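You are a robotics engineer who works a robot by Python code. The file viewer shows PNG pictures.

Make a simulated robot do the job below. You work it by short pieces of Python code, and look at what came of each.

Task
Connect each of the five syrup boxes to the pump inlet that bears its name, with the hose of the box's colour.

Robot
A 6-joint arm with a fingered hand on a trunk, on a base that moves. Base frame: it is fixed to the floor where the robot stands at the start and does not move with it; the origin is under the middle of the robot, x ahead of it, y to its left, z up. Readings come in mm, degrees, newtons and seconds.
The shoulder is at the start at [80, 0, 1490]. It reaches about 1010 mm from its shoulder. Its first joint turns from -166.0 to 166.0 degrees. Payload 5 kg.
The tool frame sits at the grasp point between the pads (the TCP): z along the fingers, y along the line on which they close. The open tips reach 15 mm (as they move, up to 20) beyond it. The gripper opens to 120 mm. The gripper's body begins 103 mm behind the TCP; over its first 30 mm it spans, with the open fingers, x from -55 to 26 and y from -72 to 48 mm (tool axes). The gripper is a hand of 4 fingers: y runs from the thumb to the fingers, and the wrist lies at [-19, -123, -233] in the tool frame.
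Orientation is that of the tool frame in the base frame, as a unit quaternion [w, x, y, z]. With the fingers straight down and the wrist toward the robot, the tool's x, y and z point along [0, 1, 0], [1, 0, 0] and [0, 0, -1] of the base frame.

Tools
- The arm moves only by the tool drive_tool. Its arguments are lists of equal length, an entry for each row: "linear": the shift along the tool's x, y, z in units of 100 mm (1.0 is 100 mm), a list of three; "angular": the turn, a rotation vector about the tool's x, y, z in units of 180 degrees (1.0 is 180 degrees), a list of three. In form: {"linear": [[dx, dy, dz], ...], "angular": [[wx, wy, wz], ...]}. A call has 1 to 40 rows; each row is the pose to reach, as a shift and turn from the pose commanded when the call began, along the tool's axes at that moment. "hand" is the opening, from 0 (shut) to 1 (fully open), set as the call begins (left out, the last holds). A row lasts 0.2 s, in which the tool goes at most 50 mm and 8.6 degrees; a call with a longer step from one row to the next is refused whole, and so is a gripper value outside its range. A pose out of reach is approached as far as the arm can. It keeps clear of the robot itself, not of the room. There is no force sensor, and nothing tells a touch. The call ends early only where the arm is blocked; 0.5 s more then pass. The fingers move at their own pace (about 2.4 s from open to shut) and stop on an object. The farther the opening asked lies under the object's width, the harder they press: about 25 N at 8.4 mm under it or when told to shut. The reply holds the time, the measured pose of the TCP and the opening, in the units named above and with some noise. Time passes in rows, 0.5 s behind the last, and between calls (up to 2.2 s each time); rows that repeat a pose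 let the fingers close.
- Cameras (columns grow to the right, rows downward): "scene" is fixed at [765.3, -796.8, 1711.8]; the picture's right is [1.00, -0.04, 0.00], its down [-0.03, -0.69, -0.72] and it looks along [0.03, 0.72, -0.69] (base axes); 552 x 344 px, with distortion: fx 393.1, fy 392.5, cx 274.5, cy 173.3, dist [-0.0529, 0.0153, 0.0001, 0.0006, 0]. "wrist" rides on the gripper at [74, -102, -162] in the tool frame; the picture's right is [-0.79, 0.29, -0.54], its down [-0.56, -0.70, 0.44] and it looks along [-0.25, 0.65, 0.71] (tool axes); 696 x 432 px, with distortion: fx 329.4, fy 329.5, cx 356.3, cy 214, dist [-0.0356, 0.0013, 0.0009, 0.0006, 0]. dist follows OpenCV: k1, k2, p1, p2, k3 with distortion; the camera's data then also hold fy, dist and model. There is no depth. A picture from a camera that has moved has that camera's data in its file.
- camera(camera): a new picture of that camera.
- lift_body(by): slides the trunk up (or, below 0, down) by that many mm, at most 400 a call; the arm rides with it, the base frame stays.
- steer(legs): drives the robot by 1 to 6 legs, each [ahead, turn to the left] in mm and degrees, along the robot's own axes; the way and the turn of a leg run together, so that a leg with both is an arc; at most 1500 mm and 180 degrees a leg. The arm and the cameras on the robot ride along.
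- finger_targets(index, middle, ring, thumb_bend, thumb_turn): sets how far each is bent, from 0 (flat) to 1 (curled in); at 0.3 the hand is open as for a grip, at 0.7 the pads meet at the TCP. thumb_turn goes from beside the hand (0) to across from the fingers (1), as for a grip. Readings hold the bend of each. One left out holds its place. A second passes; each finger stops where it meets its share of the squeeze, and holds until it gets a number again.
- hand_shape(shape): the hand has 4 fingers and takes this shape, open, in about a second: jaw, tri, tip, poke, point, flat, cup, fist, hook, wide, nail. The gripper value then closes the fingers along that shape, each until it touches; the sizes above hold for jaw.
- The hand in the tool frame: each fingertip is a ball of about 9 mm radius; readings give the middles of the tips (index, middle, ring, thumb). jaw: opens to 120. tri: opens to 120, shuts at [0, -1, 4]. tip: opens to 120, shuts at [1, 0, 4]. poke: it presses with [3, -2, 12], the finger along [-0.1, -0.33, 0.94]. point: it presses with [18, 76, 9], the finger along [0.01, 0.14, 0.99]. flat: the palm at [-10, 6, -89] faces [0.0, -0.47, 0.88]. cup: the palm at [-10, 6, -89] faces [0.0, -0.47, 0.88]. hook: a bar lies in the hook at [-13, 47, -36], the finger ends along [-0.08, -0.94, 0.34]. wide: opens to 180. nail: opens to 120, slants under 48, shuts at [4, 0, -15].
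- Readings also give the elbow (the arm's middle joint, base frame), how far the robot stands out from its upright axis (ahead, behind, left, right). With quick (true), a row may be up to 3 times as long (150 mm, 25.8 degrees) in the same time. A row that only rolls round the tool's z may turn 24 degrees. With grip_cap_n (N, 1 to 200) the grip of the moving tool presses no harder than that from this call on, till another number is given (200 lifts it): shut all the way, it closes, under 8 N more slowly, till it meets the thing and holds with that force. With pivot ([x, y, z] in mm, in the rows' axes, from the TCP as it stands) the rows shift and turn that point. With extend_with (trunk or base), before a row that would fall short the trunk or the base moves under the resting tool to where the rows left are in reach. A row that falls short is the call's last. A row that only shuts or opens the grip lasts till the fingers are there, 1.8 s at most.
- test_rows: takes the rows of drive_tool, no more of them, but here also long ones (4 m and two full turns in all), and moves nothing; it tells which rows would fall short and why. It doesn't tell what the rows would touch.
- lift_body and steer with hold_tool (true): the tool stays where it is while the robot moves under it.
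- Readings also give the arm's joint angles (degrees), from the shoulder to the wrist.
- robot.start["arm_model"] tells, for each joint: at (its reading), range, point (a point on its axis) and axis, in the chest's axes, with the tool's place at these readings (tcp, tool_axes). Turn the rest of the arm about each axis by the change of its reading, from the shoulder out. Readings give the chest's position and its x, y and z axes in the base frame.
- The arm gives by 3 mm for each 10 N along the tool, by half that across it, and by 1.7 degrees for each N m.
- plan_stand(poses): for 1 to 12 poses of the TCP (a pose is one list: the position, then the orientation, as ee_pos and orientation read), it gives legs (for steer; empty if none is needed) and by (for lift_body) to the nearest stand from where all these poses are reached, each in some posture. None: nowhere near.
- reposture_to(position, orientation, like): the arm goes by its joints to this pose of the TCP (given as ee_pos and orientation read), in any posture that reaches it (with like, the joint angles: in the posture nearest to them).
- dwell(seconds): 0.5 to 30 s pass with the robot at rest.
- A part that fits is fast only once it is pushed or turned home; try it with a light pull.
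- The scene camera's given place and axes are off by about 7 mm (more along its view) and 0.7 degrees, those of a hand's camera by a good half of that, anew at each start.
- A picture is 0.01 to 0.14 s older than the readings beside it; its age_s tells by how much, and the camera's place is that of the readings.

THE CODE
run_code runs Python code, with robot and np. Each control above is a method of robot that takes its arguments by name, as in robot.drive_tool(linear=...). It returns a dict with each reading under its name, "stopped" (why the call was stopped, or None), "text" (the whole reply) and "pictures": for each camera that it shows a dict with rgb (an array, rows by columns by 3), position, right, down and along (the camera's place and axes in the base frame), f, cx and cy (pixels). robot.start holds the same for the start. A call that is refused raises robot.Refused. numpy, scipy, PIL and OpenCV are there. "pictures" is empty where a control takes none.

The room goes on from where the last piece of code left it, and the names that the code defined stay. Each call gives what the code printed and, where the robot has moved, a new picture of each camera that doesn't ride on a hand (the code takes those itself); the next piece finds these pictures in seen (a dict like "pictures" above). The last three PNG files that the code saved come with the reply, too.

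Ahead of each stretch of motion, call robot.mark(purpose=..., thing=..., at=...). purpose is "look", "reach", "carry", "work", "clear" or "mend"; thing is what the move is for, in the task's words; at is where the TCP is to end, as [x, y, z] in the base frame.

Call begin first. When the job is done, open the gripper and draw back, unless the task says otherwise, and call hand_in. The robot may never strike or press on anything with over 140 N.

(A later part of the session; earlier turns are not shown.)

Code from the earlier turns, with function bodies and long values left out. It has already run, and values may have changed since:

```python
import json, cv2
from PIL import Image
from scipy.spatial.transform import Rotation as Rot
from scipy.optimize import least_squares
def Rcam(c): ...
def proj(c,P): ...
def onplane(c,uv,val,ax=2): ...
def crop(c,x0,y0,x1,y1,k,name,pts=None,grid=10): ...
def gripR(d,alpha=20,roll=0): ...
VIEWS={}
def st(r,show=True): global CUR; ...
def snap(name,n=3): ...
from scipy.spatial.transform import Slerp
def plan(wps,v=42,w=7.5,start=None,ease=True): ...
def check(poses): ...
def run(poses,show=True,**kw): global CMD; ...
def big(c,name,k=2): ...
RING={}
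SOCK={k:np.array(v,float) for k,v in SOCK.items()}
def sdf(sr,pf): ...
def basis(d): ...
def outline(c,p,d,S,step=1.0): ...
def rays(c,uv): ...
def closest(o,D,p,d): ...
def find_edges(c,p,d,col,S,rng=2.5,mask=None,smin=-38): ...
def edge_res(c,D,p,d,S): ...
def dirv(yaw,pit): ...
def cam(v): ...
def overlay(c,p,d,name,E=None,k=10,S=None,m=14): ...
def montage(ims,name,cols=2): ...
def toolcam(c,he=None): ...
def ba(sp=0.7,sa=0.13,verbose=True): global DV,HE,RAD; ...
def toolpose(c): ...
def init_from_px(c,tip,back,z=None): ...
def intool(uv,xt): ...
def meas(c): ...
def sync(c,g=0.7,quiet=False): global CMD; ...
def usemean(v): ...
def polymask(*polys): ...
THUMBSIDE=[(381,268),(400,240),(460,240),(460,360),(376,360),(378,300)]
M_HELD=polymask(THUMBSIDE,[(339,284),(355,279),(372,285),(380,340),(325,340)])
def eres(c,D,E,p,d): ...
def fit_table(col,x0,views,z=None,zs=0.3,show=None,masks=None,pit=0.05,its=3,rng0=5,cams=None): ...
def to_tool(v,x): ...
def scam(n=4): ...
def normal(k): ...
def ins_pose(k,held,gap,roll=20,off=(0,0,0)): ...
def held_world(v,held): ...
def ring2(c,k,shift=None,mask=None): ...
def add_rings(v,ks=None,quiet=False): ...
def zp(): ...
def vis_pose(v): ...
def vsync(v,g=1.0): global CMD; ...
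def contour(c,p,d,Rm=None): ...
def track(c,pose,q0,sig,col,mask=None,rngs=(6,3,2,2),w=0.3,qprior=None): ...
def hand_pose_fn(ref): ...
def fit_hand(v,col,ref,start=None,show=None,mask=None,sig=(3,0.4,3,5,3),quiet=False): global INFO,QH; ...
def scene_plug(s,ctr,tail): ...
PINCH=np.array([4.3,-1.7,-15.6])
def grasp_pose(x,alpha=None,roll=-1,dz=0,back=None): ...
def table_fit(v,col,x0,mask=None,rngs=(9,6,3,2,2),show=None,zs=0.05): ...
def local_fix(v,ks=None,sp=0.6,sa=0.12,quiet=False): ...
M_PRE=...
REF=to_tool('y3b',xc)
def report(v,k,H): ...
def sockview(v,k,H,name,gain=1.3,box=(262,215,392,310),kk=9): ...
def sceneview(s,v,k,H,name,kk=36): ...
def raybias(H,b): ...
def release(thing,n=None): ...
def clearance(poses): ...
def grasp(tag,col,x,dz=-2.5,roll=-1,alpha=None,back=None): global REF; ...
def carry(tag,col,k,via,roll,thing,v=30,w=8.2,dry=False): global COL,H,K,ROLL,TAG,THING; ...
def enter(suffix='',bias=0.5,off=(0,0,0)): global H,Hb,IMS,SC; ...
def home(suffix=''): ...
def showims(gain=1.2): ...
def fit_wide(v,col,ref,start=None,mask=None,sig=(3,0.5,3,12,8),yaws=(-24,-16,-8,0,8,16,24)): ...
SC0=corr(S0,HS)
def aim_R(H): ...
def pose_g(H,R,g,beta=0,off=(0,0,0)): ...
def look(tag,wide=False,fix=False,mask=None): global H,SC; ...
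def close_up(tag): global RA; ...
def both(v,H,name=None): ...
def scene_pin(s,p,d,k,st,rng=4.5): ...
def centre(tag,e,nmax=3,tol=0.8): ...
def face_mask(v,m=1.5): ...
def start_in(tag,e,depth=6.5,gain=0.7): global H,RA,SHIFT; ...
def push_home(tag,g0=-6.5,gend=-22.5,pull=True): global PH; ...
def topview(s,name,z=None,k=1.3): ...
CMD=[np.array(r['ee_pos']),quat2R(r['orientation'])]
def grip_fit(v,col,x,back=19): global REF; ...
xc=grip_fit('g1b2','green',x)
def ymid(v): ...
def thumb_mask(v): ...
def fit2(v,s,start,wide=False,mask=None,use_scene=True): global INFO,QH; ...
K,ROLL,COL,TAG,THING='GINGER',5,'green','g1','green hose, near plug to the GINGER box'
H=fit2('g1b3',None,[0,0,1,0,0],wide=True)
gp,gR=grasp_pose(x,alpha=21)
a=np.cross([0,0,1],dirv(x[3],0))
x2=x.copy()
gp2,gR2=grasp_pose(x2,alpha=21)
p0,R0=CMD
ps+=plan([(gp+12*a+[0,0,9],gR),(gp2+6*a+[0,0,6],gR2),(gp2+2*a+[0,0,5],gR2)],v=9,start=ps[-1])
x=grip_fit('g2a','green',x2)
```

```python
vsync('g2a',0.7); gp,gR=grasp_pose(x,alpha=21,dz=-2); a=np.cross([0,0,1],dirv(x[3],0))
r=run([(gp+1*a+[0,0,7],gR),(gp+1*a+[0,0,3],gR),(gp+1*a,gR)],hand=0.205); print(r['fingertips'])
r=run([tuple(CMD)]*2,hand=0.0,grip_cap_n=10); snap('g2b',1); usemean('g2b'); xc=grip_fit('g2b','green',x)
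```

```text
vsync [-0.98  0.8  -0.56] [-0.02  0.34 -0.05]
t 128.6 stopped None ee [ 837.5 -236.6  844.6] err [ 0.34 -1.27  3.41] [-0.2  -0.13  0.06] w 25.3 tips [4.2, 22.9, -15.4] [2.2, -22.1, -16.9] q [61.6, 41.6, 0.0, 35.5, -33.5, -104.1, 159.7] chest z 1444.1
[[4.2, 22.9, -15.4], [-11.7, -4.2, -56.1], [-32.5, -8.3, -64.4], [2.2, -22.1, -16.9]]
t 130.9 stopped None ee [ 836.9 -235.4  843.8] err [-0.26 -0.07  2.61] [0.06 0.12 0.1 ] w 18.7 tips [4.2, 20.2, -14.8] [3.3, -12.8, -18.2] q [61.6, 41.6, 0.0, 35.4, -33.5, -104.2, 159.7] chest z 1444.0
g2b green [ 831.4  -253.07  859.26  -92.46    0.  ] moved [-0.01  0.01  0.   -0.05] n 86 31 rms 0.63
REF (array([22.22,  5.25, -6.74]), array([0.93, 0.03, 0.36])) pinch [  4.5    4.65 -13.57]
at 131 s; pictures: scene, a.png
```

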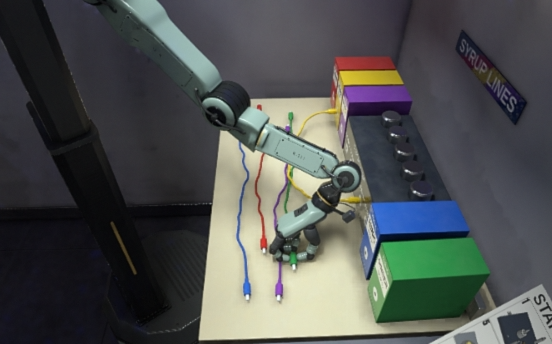

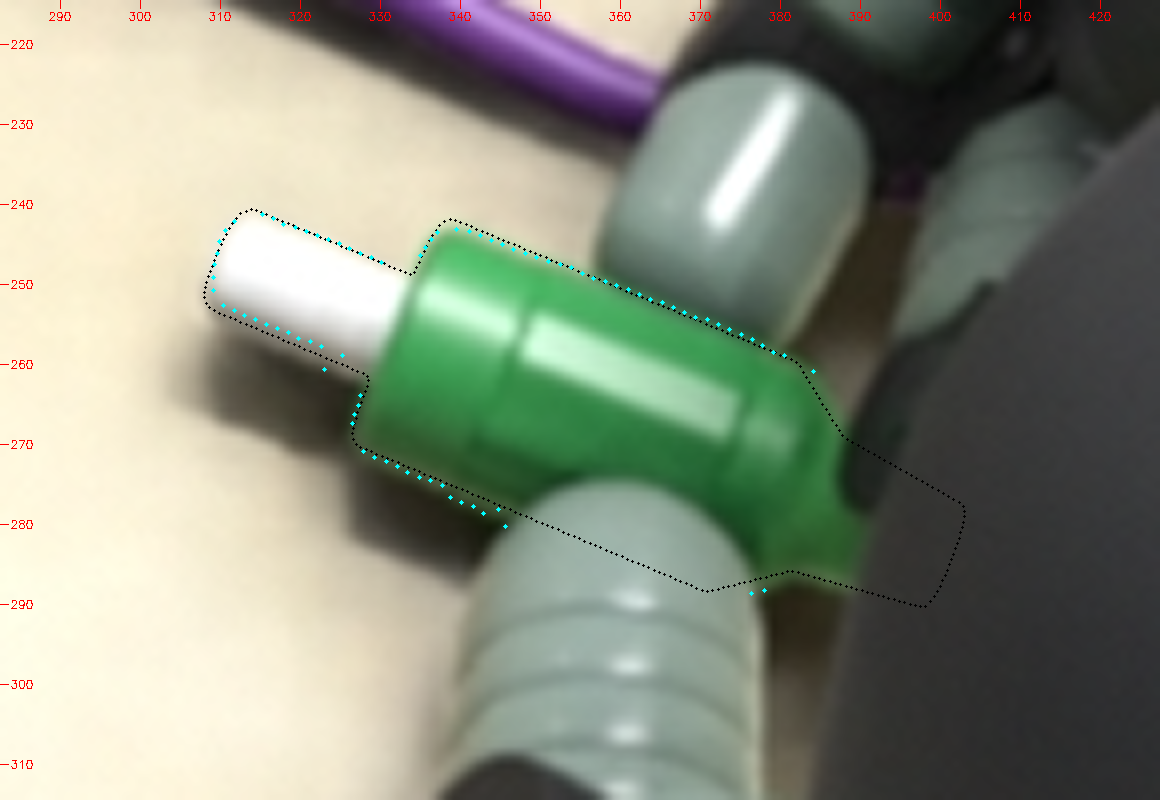

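```python
p0,R0=CMD
r=run([(p0+[0,0,2.5],R0),(p0+[0,0,3.2],R0),(p0+[0,0,3.2],R0)],grip_cap_n=12); snap('g2b2',1); usemean('g2b2'); xc=grip_fit('g2b2','green',xc)
```

```text
t 132.0 stopped None ee [ 836.1 -235.4  847.1] err [-1.06 -0.07  2.71] [-0.19 -0.1   0.22] w 16.0 tips [3.8, 18.2, -15.6] [3.3, -12.8, -18.2] q [61.7, 40.9, 0.0, 37.4, -33.5, -104.9, 159.0] chest z 1445.1
g2b2 green [ 831.23 -253.39  859.26  -91.2     0.  ] moved [ 0.11 -0.02  0.    0.38] n 75 19 rms 0.44
REF (array([21.96,  4.75, -5.37]), array([0.93, 0.01, 0.36])) pinch [  4.24   4.54 -12.23]
at 132 s; pictures: scene, a.png
```

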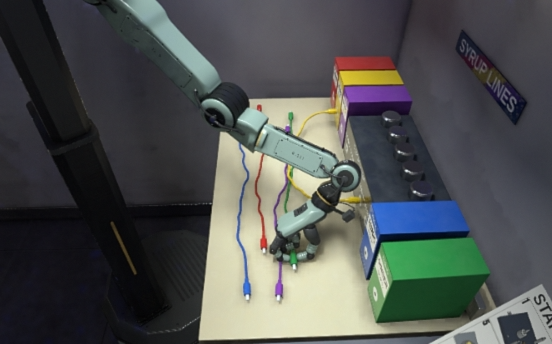

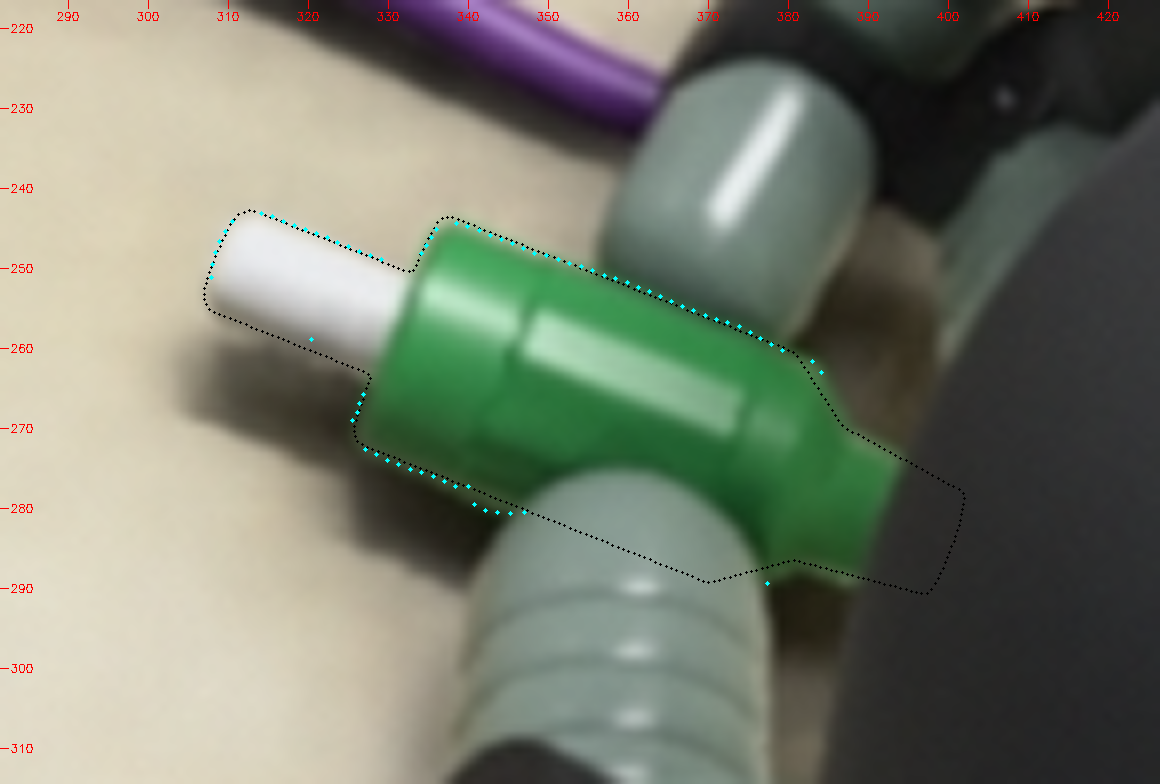

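```python
REF=(np.array([22.22,4.4,-6.74]),np.array([0.933,0.01,0.36])/np.linalg.norm([0.933,0.01,0.36]))
def yawed(pose,deg):
    p,R=pose; Rn=Rot.from_euler('z',deg,degrees=True).as_matrix()@R; return p+R@PINCH-Rn@PINCH,Rn
def aim_R(H):
    R=CMD[1]; n=normal(K); a=np.cross([0,0,1],n); d=R@H[1]; yaw=np.degrees(np.arctan2(d@a,d@n)); pit=np.degrees(np.arcsin(d[2]))
    dn=R@REF[1]; have=np.degrees(np.arctan2(dn@a,dn@n)); cy=np.clip(have-0.8*yaw,-13,13)-have; cp=max(min(pit,0),-8)
    if abs(yaw)<3: cy=0
    print(' plug yaw',round(yaw,1),'pitch',round(pit,1),'hand turns',round(cy,1),round(cp,1))
    return Rot.from_rotvec(a*np.radians(cp)).as_matrix()@Rot.from_euler('z',cy,degrees=True).as_matrix()@R
def carry(via,preyaw,v=30,w=8.2,cap=11,dry=False):
    global QH
    p0,R0=CMD; ps=[(p0+[0,0,4],R0),(p0+[0,0,12],R0)]
    ps+=plan(via+[yawed(ins_pose(K,REF,42,ROLL),preyaw),yawed(ins_pose(K,REF,25,ROLL),preyaw)],v=v,w=w,start=ps[-1]); q=check(ps); cl=clearance(ps[3:])
    if dry: return ps
    assert np.abs(q[:,4]).max()<114.5 and np.abs(q[:,5]).max()<171 and cl>8
    robot.mark(purpose='carry',thing=THING,at=ins_pose(K,REF,2,ROLL)[0].round().tolist())
    r=run(ps,grip_cap_n=cap); QH=np.array([0,0,2.,0,0]); e=look(TAG+'c',wide=True,fix=True)
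    if INFO['n']<50 or INFO['rms']>0.9 or r['stopped'] or (TAG+'c',K) not in RING: print('CHECK FAILED',[k for v,k in RING if v==TAG+'c']); both(TAG+'c',H,'a.png'); return False
    vsync(TAG+'c'); return True
def close_up(tag):
    global RA
    RA=aim_R(H); p0,R0=CMD; sl=Slerp([0,1],Rot.from_matrix([R0,RA])); up=(0,0,0.8*(QH[2]<5))
    ps=[pose_g(H,sl(f).as_matrix(),g,off=up) for g,f in ((21,.55),(14,1),(8,1),(4.5,1))]; run(ps); return look(tag)
def plug_in():
    Hc=H; e=close_up(TAG+'d'); last=TAG+'d'; IM=both
    if INFO['n']<50 or INFO['rms']>0.9: print('CHECK FAILED'); both(last,H,'a.png'); return False
    if np.hypot(e[1],e[2])>2.2:
        n=normal(K); run([(CMD[0]-0.8*(e[1]*np.cross([0,0,1],n)+e[2]*np.array([0,0,1.]))+max(0,-3.5-e[0])*n,CMD[1])],show=False); last=TAG+'d2'; e=look(last)
    Hd=H
    if np.hypot(e[1],e[2])>2.2 or e[0]>0.5 or INFO['n']<50: print('NOT CENTRED'); montage(both(TAG+'c',Hc)+both(last,H),'a.png'); return False
    e=e-[0,0,0.5*(QH[2]<5.5)]; q1=QH.copy(); e=start_in(TAG+'e',e,gain=0.8); ok=q1[0]-QH[0]<1.3 and e[0]>2 and INFO['sd'][0]<1 and INFO['n']>40
    print('ENTERED' if ok else 'NOT SURE')
    if ok: He=H; push_home(TAG); montage(both(TAG+'c',Hc)+both(last,Hd)+both(TAG+'e',He),'b.png')
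    else: montage(both(TAG+'c',Hc)+both(last,Hd)+both(TAG+'e',H),'b.png')
    return ok
TAG='g2'; p0,R0=CMD
if carry([(p0+[22,-35,36],gripR(dirv(-70,0),21,0))],8): plug_in()
```

```text
16 rows; q min [  62.   27.   36.  -41. -107.   46.] max [ 80.  42.  71.  -6. -57. 159.] end [ 79.  34.  60.  -6. -57.  47.]
 clearance (np.float64(32.4), 'row', 2, 'pt', (74.5, -102, -168), 'box', 0)
t 135.7 stopped None ee [ 951.5 -362.9  891.8] err [ 1.77 -1.06  1.03] [ 0.04  0.15 -0.31] w 14.3 tips [4.3, 18.5, -14.9] [3.1, -13.0, -16.8] q [79.4, 33.4, 0.0, 60.7, -6.5, -57.3, 47.0] chest z 1443.9
 g2c n 81 rms 0.51 scene row 291.49 vs 292.65 contrast 87 -> q [ 0.03 -1.31 -0.95  6.03 -9.24]
 g2c tip rel socket (in,left,up) [-24.58   1.21   6.03] yaw,pitch [0.93 8.53]
vsync [ 0.13 -1.21  0.66] [-0.    0.03 -0.28]
 plug yaw 0.9 pitch 8.5 hand turns 0 0
t 138.1 stopped None ee [ 968.8 -363.5  887.5] err [-1.12  1.07  1.29] [ 0.09 -0.03  0.44] w 14.5 tips [4.3, 18.5, -14.9] [3.1, -13.0, -16.8] q [78.2, 36.5, 0.0, 54.4, -7.3, -54.2, 48.4] chest z 1443.4
 g2d n 81 rms 0.31 scene row 292.60 vs 292.44 contrast 126 -> q [ 0.16 -1.15 -0.51  7.05 -9.59]
 g2d tip rel socket (in,left,up) [-5.51  0.41  1.22] yaw,pitch [0.27 8.8 ]
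t 140.5 stopped None ee [ 978.6 -365.2  890.1] err [-2.92 -0.08 -0.26] [ 0.11 -0.02  0.33] w 14.2 tips [4.3, 18.5, -14.9] [1.7, -12.9, -17.3] q [77.5, 38.2, 0.0, 51.8, -8.0, -53.4, 49.6] chest z 1444.9
 g2e n 65 rms 0.47 scene row 0.00 vs 0.00 contrast 0 -> q [-1.98 -1.18  0.41  9.3  -1.98]
 g2e tip rel socket (in,left,up) [ 2.73 -1.16 -1.05] yaw,pitch [-1.4   1.15]
 slip 2.14 sd 0.45
NOT SURE
 scene px tip,socket [363.83 291.3 ] [374.2  292.74]
 scene px tip,socket [371.86 292.4 ] [374.2  292.74]
 scene px tip,socket [375.41 293.39] [374.2  292.74]
at 141 s; pictures: scene
```

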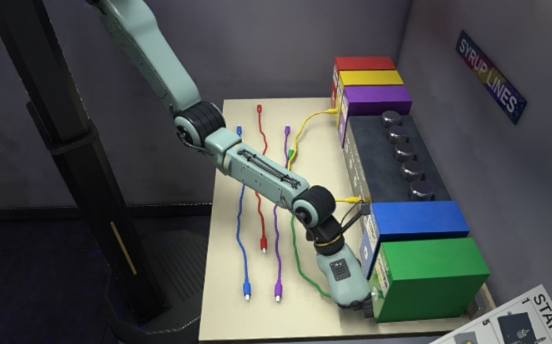

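```python
montage([sockview(v,K,hand_pose_fn(REF)(np.array(q)),None,gain=1.2,box=(285,215,385,295),kk=9) for v,q in (('g2d',[0.16,-1.15,-0.51,7.05,-9.59]),('g2e',QH))],'a.png')
montage([crop(VIEWS[v]['scene'],360,280,384,305,30,None,pts=proj(SC0,SOCK[K]),grid=2) for v in ('g2d','g2e')],'c.png')
```

```text
at 141 s; pictures: a.png, c.png
```

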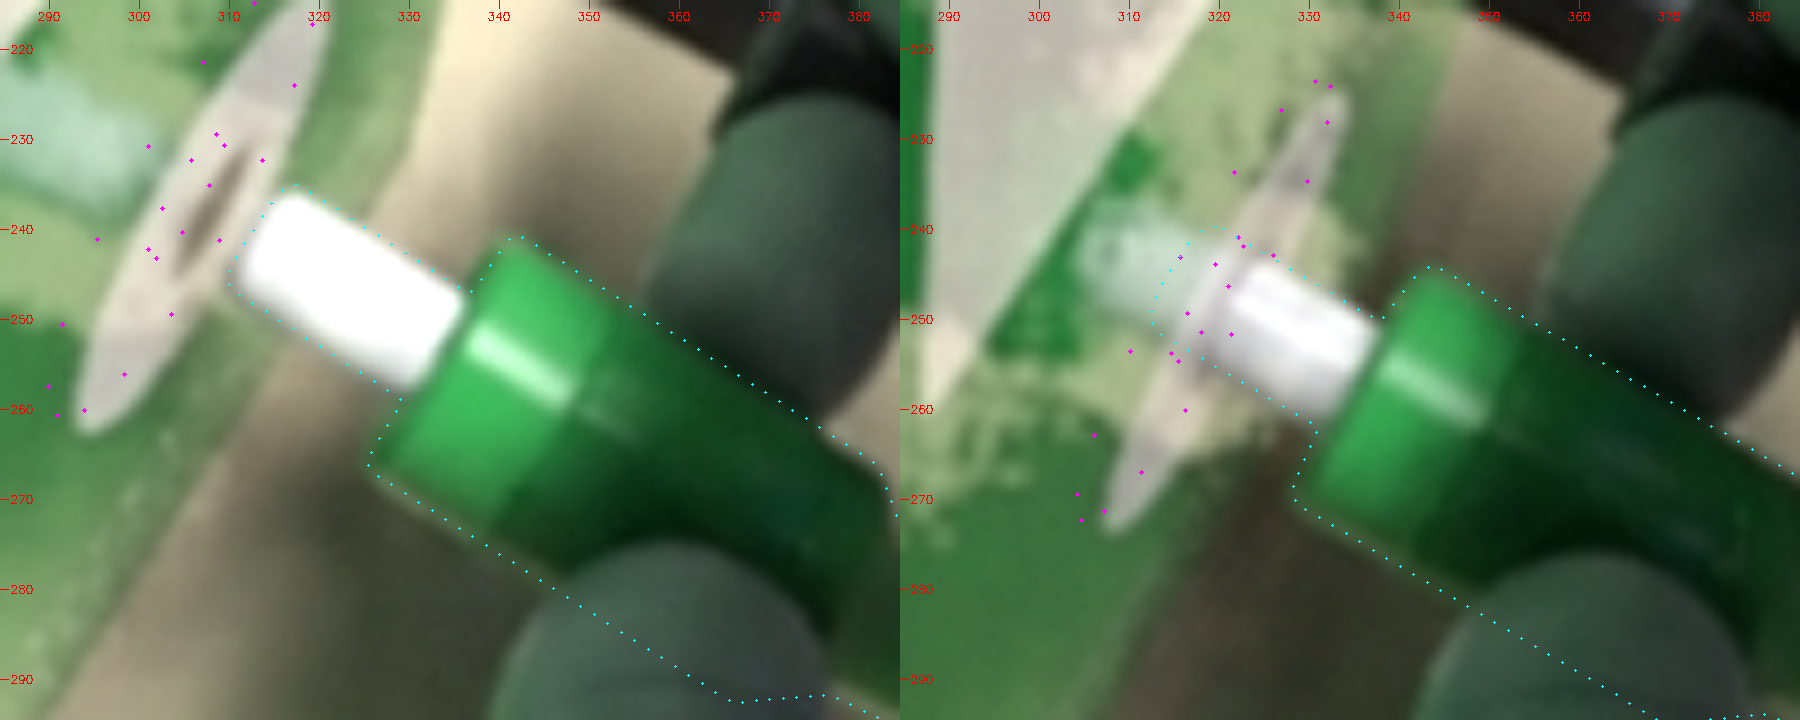

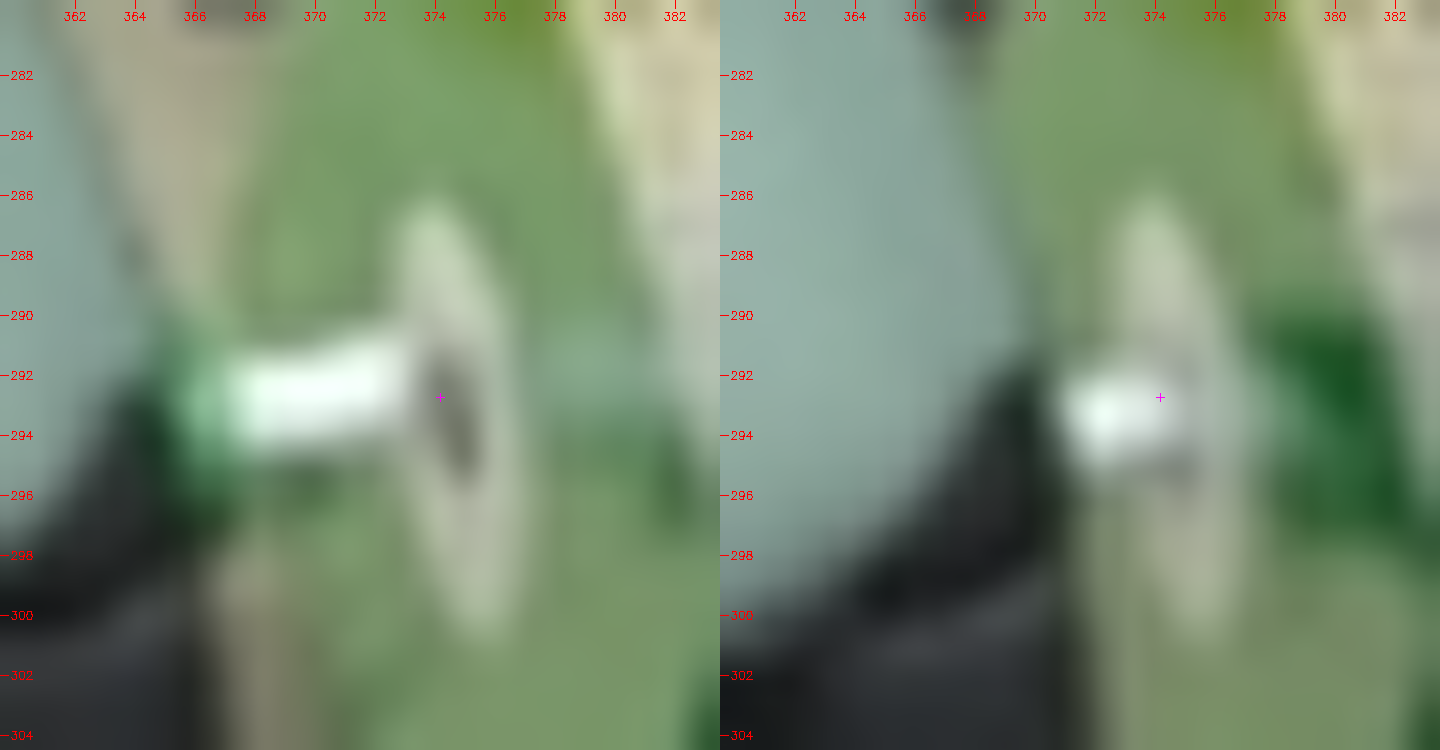

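```python
push_home('g2',gend=-23)
```

```text
t 142.2 stopped None ee [ 991.8 -364.2  890.3] err [-6.69  1.23 -1.08] [ 0.19 -0.06  0.01] w 14.0 tips [4.3, 18.5, -14.9] [-0.9, -11.7, -19.1] q [74.9, 40.3, 0.0, 48.0, -15.6, -54.1, 62.8] chest z 1444.7
t 143.3 stopped None ee [ 988.  -363.3  892.2] err [2.5  1.92 0.82] [-0.05 -0.2   0.66] w 13.9 tips [4.3, 18.5, -14.9] [1.7, -12.6, -17.3] q [75.4, 39.0, 0.0, 50.8, -14.7, -54.9, 61.2] chest z 1444.9
at 143 s; pictures: scene, a.png
```

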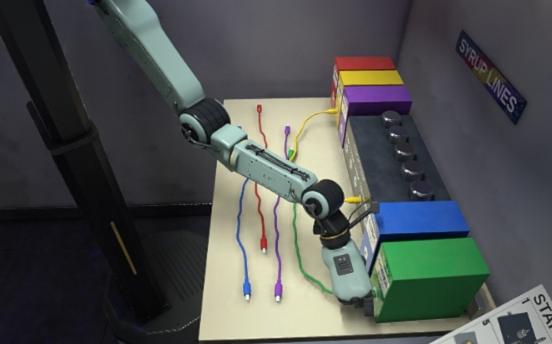

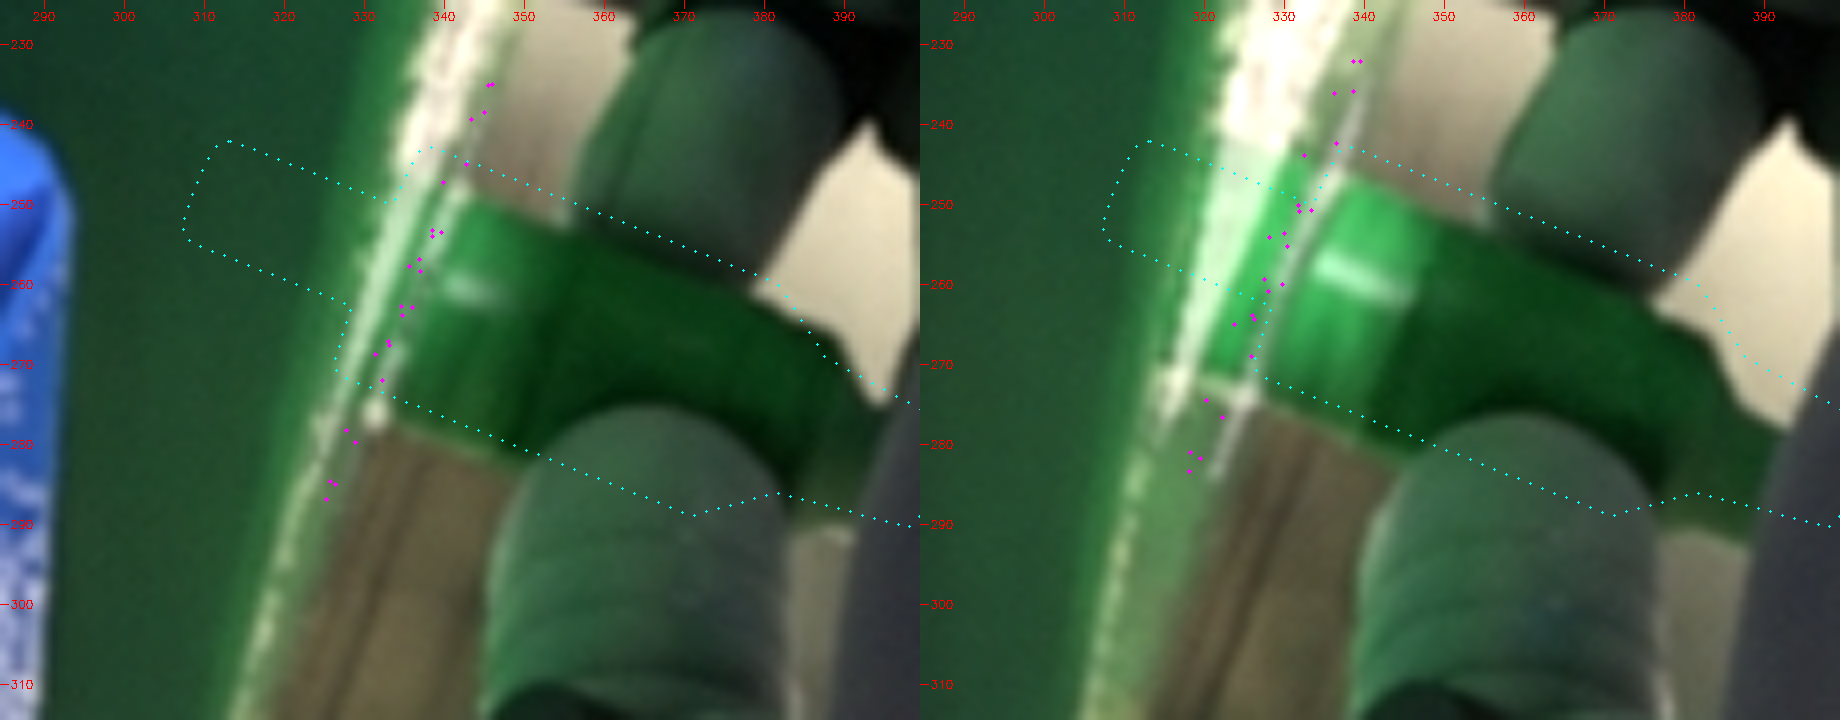

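```python
r=run([PH(-7)]); print(r['fingertips']); snap('g2h',1); usemean('g2h'); sockview('g2h',K,REF,'a.png',gain=1.3,box=(285,215,400,305),kk=8);
```

```text
t 144.0 stopped None ee [ 985.3 -364.1  892.9] err [2.8  1.08 1.52] [-0.05 -0.09  0.66] w 14.3 tips [5.3, 18.3, -15.4] [2.8, -14.1, -16.7] q [75.5, 38.5, 0.0, 51.8, -14.6, -55.4, 60.9] chest z 1444.9
[[5.3, 18.3, -15.4], [-12.7, -3.0, -69.2], [-33.2, -4.7, -77.4], [2.8, -14.1, -16.7]]
at 144 s; pictures: scene, a.png
```

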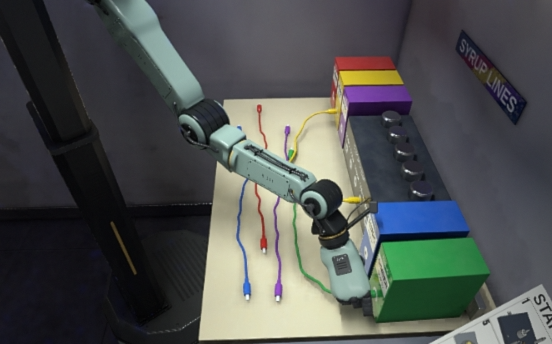

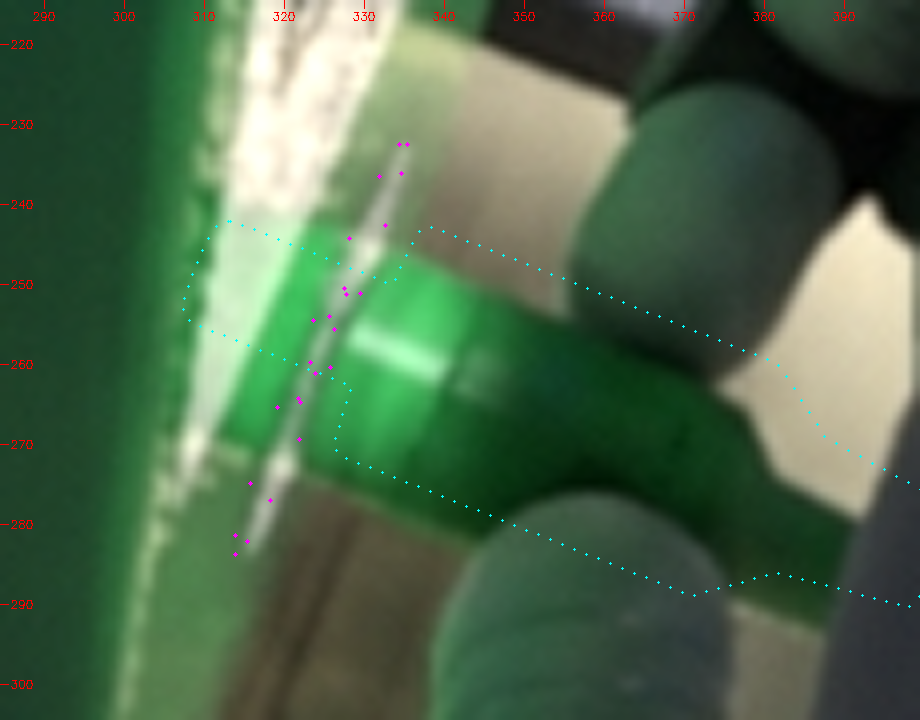

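```python
release('green hose at the GINGER box')
s=scam(4); crop(s,265,115,320,180,18,'a.png',grid=5); topview(s,'b.png')
```

```text
t 146.1 stopped None ee [ 962.6 -364.9  931.2] err [0.1  0.31 1.82] [ 0.08 -0.09  0.57] w 32.4 tips [2.5, 25.4, -14.8] [3.0, -25.8, -15.8] q [77.0, 35.2, 0.0, 64.2, -12.4, -64.0, 56.9] chest z 1444.9
at 146 s; pictures: scene, a.png, b.png
```

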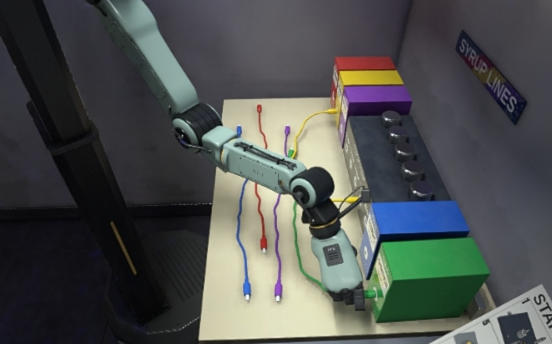

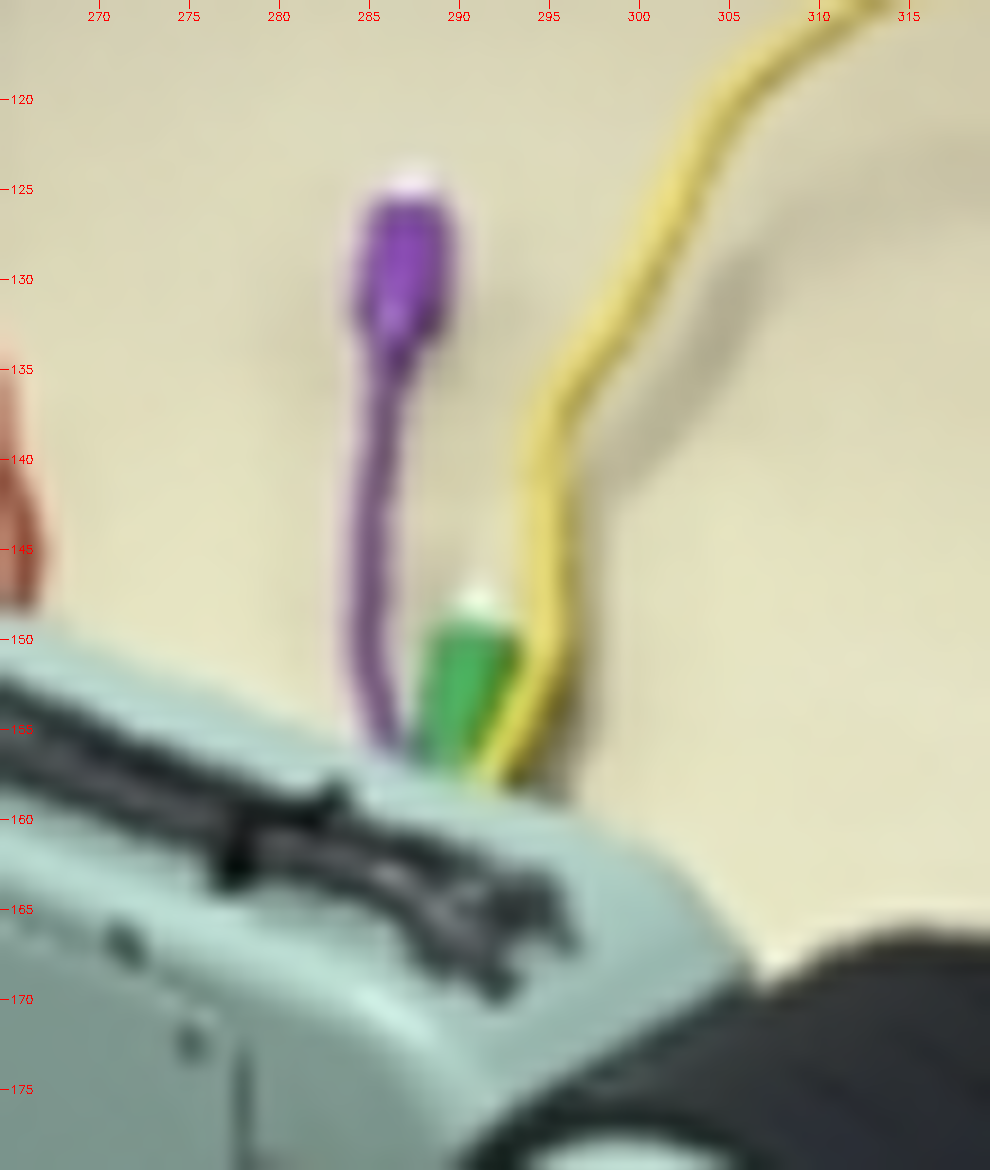

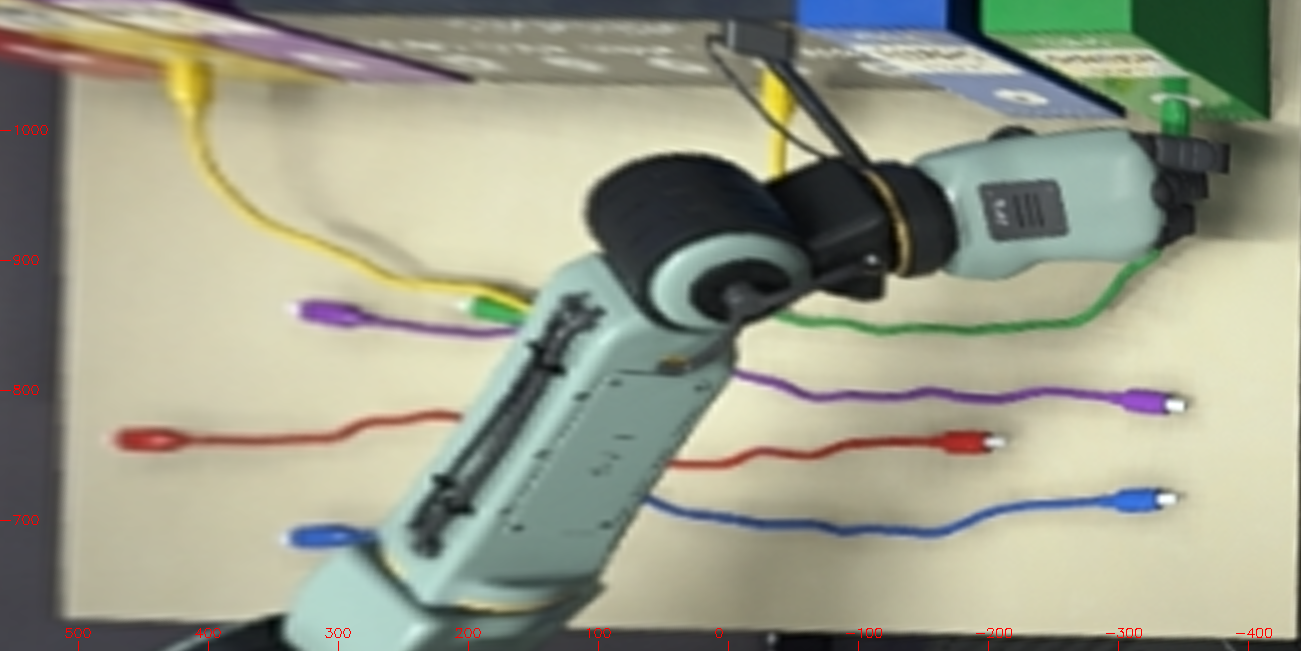

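```python
x=scene_plug(s,(290.6,153.3),(289.3,160)); print(x)
gp,gR=grasp_pose(x,alpha=20)
robot.mark(purpose='reach',thing='green hose, far plug',at=gp.round().tolist())
ps=plan([((915,-200,950),gripR(dirv(25,0),22,2)),(gp+[0,-70,85],gripR(dirv(x[3]-6,0),20,0)),(gp+[0,-8,44],gR)],v=46,w=8.2); q=check(ps); clearance(ps)
run(ps); c=snap('g3a',3); local_fix('g3a'); x=table_fit('g3a','green',x,M_PRE); big(c,'b.png'); crop(c,255,235,420,365,8,'a.png')
```

```text
[864.47 187.92 859.26  77.79   0.  ]
14 rows; q min [ 45.  -9.  71. -11. -77.   7.] max [ 76.  31. 121.  17. -66.  53.] end [ 45.  -9. 116.  16. -67.   7.]
 clearance (np.float64(47.8), 'row', 0, 'pt', (5, 52, -45), 'box', 1)
t 149.9 stopped None ee [859.6 162.8 886.5] err [-3.06  0.6  -0.67] [ 0.31 -0.17  0.39] w 32.3 tips [2.5, 25.4, -14.8] [3.0, -25.8, -15.8] q [45.3, -9.5, 0.0, 116.1, 16.9, -67.5, 6.5] chest z 1443.3
 rings g3a COLA[-0.5  0.3]/0.03 LEMON[-0.4  0.3]/0.06 BERRY[-0.3  0.3]/0.07 pTONIC[-0.1  0.3]/0.06
 DV [ 0.05 -0.21  0.26  0.03  0.02  0.01]
g3a green [862.15 189.39 859.26  80.84   0.  ] moved [-2.32  1.47 -0.    3.05] n 86 31 rms 0.36
at 150 s; pictures: scene, b.png, a.png
```

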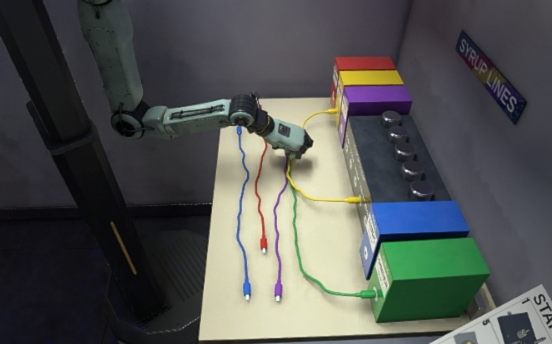

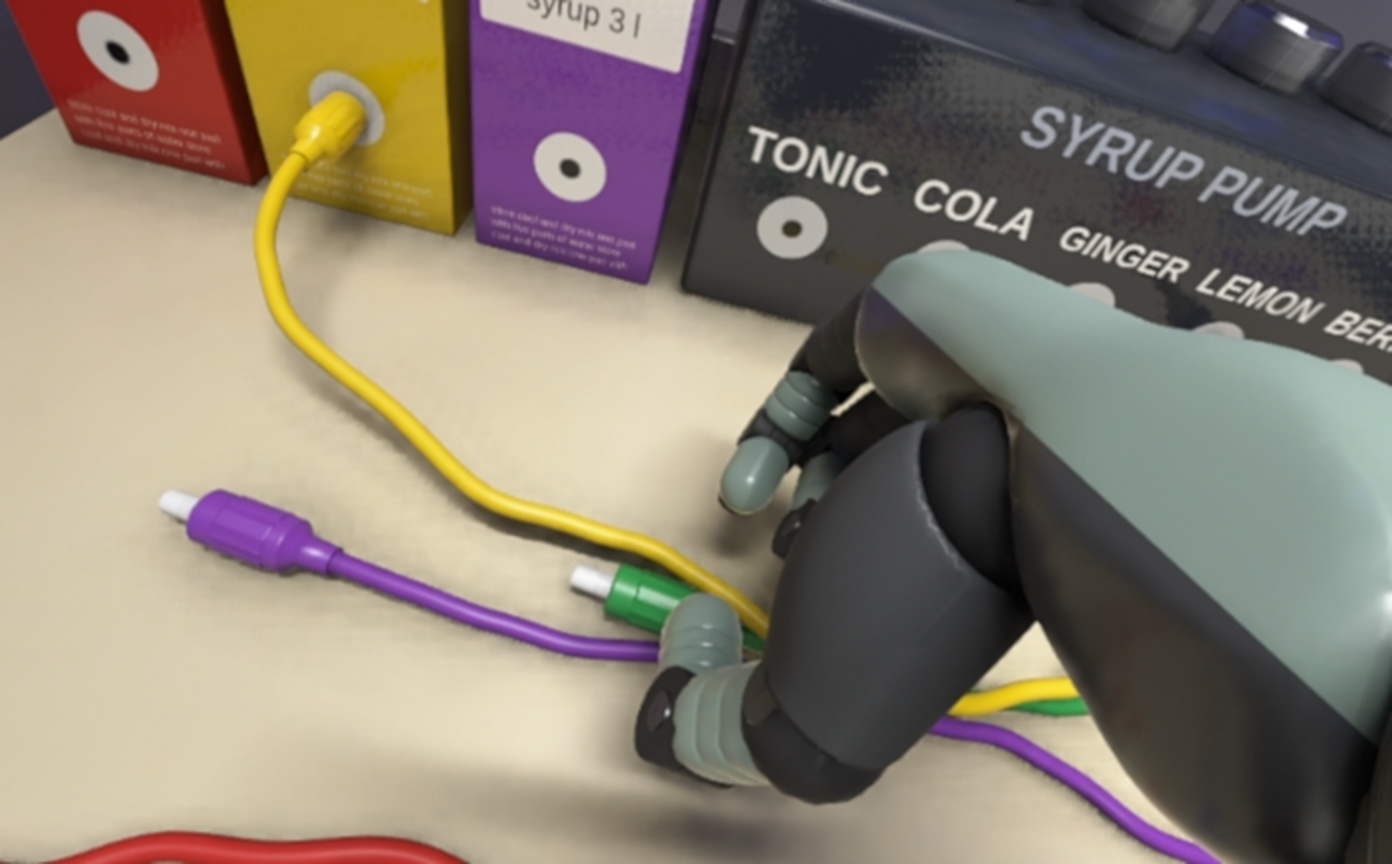

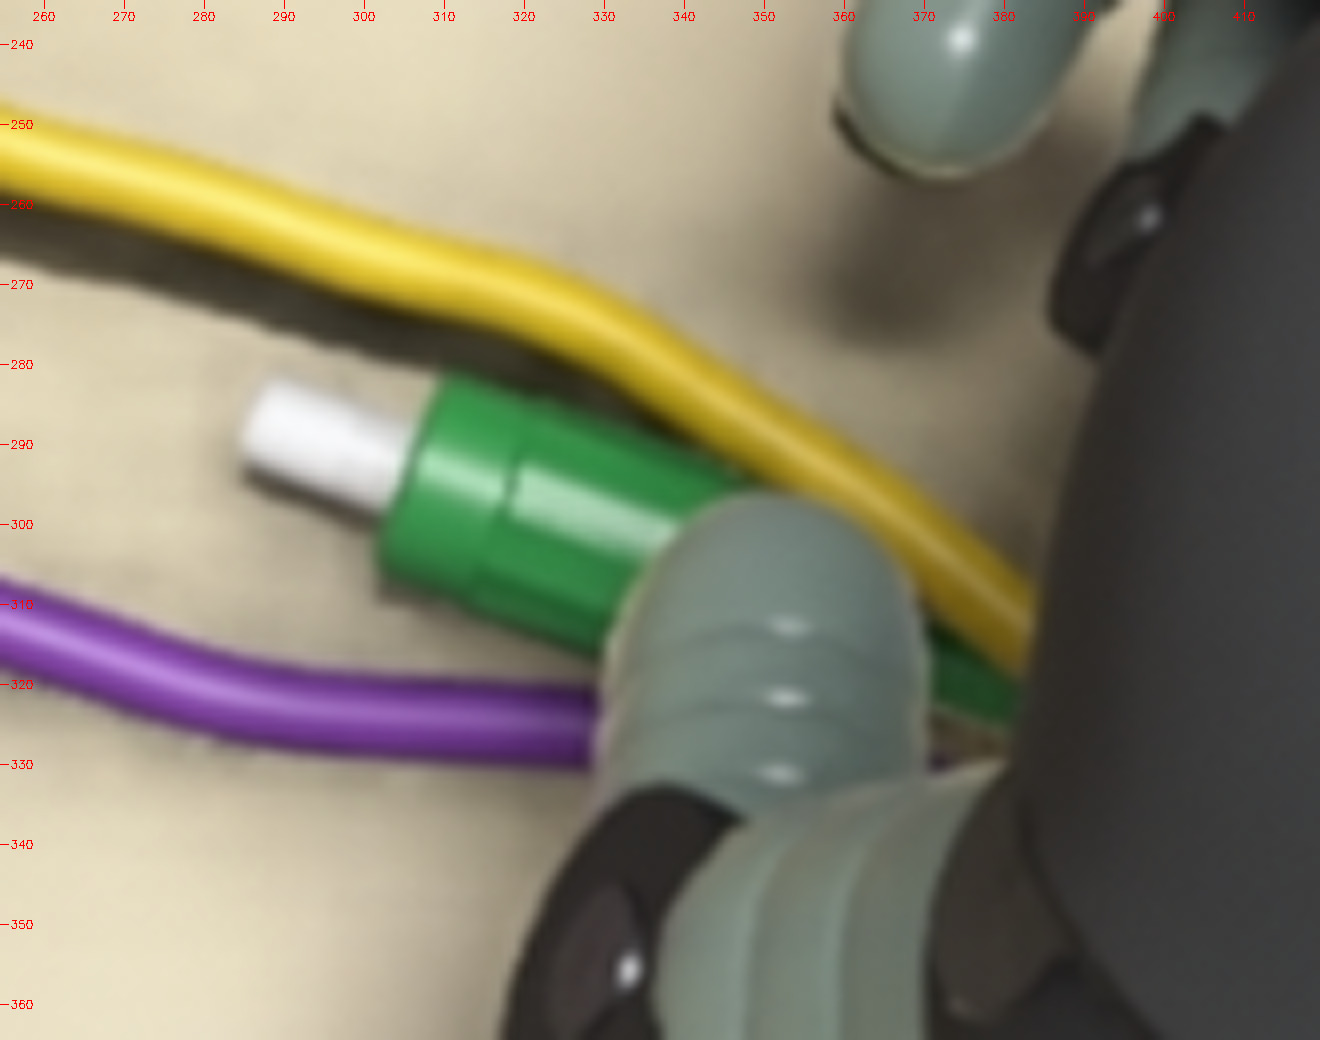

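```python
import inspect
c=snap('g3a2',3); local_fix('g3a2')
Image.fromarray(cv2.resize(c['rgb'],None,fx=2,fy=2,interpolation=cv2.INTER_CUBIC)).save('a.png')
s=scam(3); topview(s,'b.png')
x=table_fit('g3a2','green',x,M_PRE)
print(CMD, CUR['fingertips'])
```

```text
 rings g3a2 COLA[-0.5  0.3]/0.04 LEMON[-0.4  0.3]/0.06 BERRY[-0.3  0.3]/0.07 pTONIC[-0.1  0.3]/0.06
 DV [ 0.05 -0.21  0.26  0.03  0.02  0.01]
g3a2 green [862.15 189.38 859.26  80.88   0.  ] moved [-0.   -0.01 -0.    0.04] n 86 31 rms 0.35
[array([862.66, 162.2 , 887.17]), array([[ 0.19,  0.98,  0.09],
       [ 0.92, -0.21,  0.33],
       [ 0.34,  0.02, -0.94]])] [[2.5, 25.4, -14.8], [-12.0, -4.2, -57.1], [-32.3, -8.5, -65.4], [3.0, -25.8, -15.8]]
at 150 s; pictures: a.png, b.png
```

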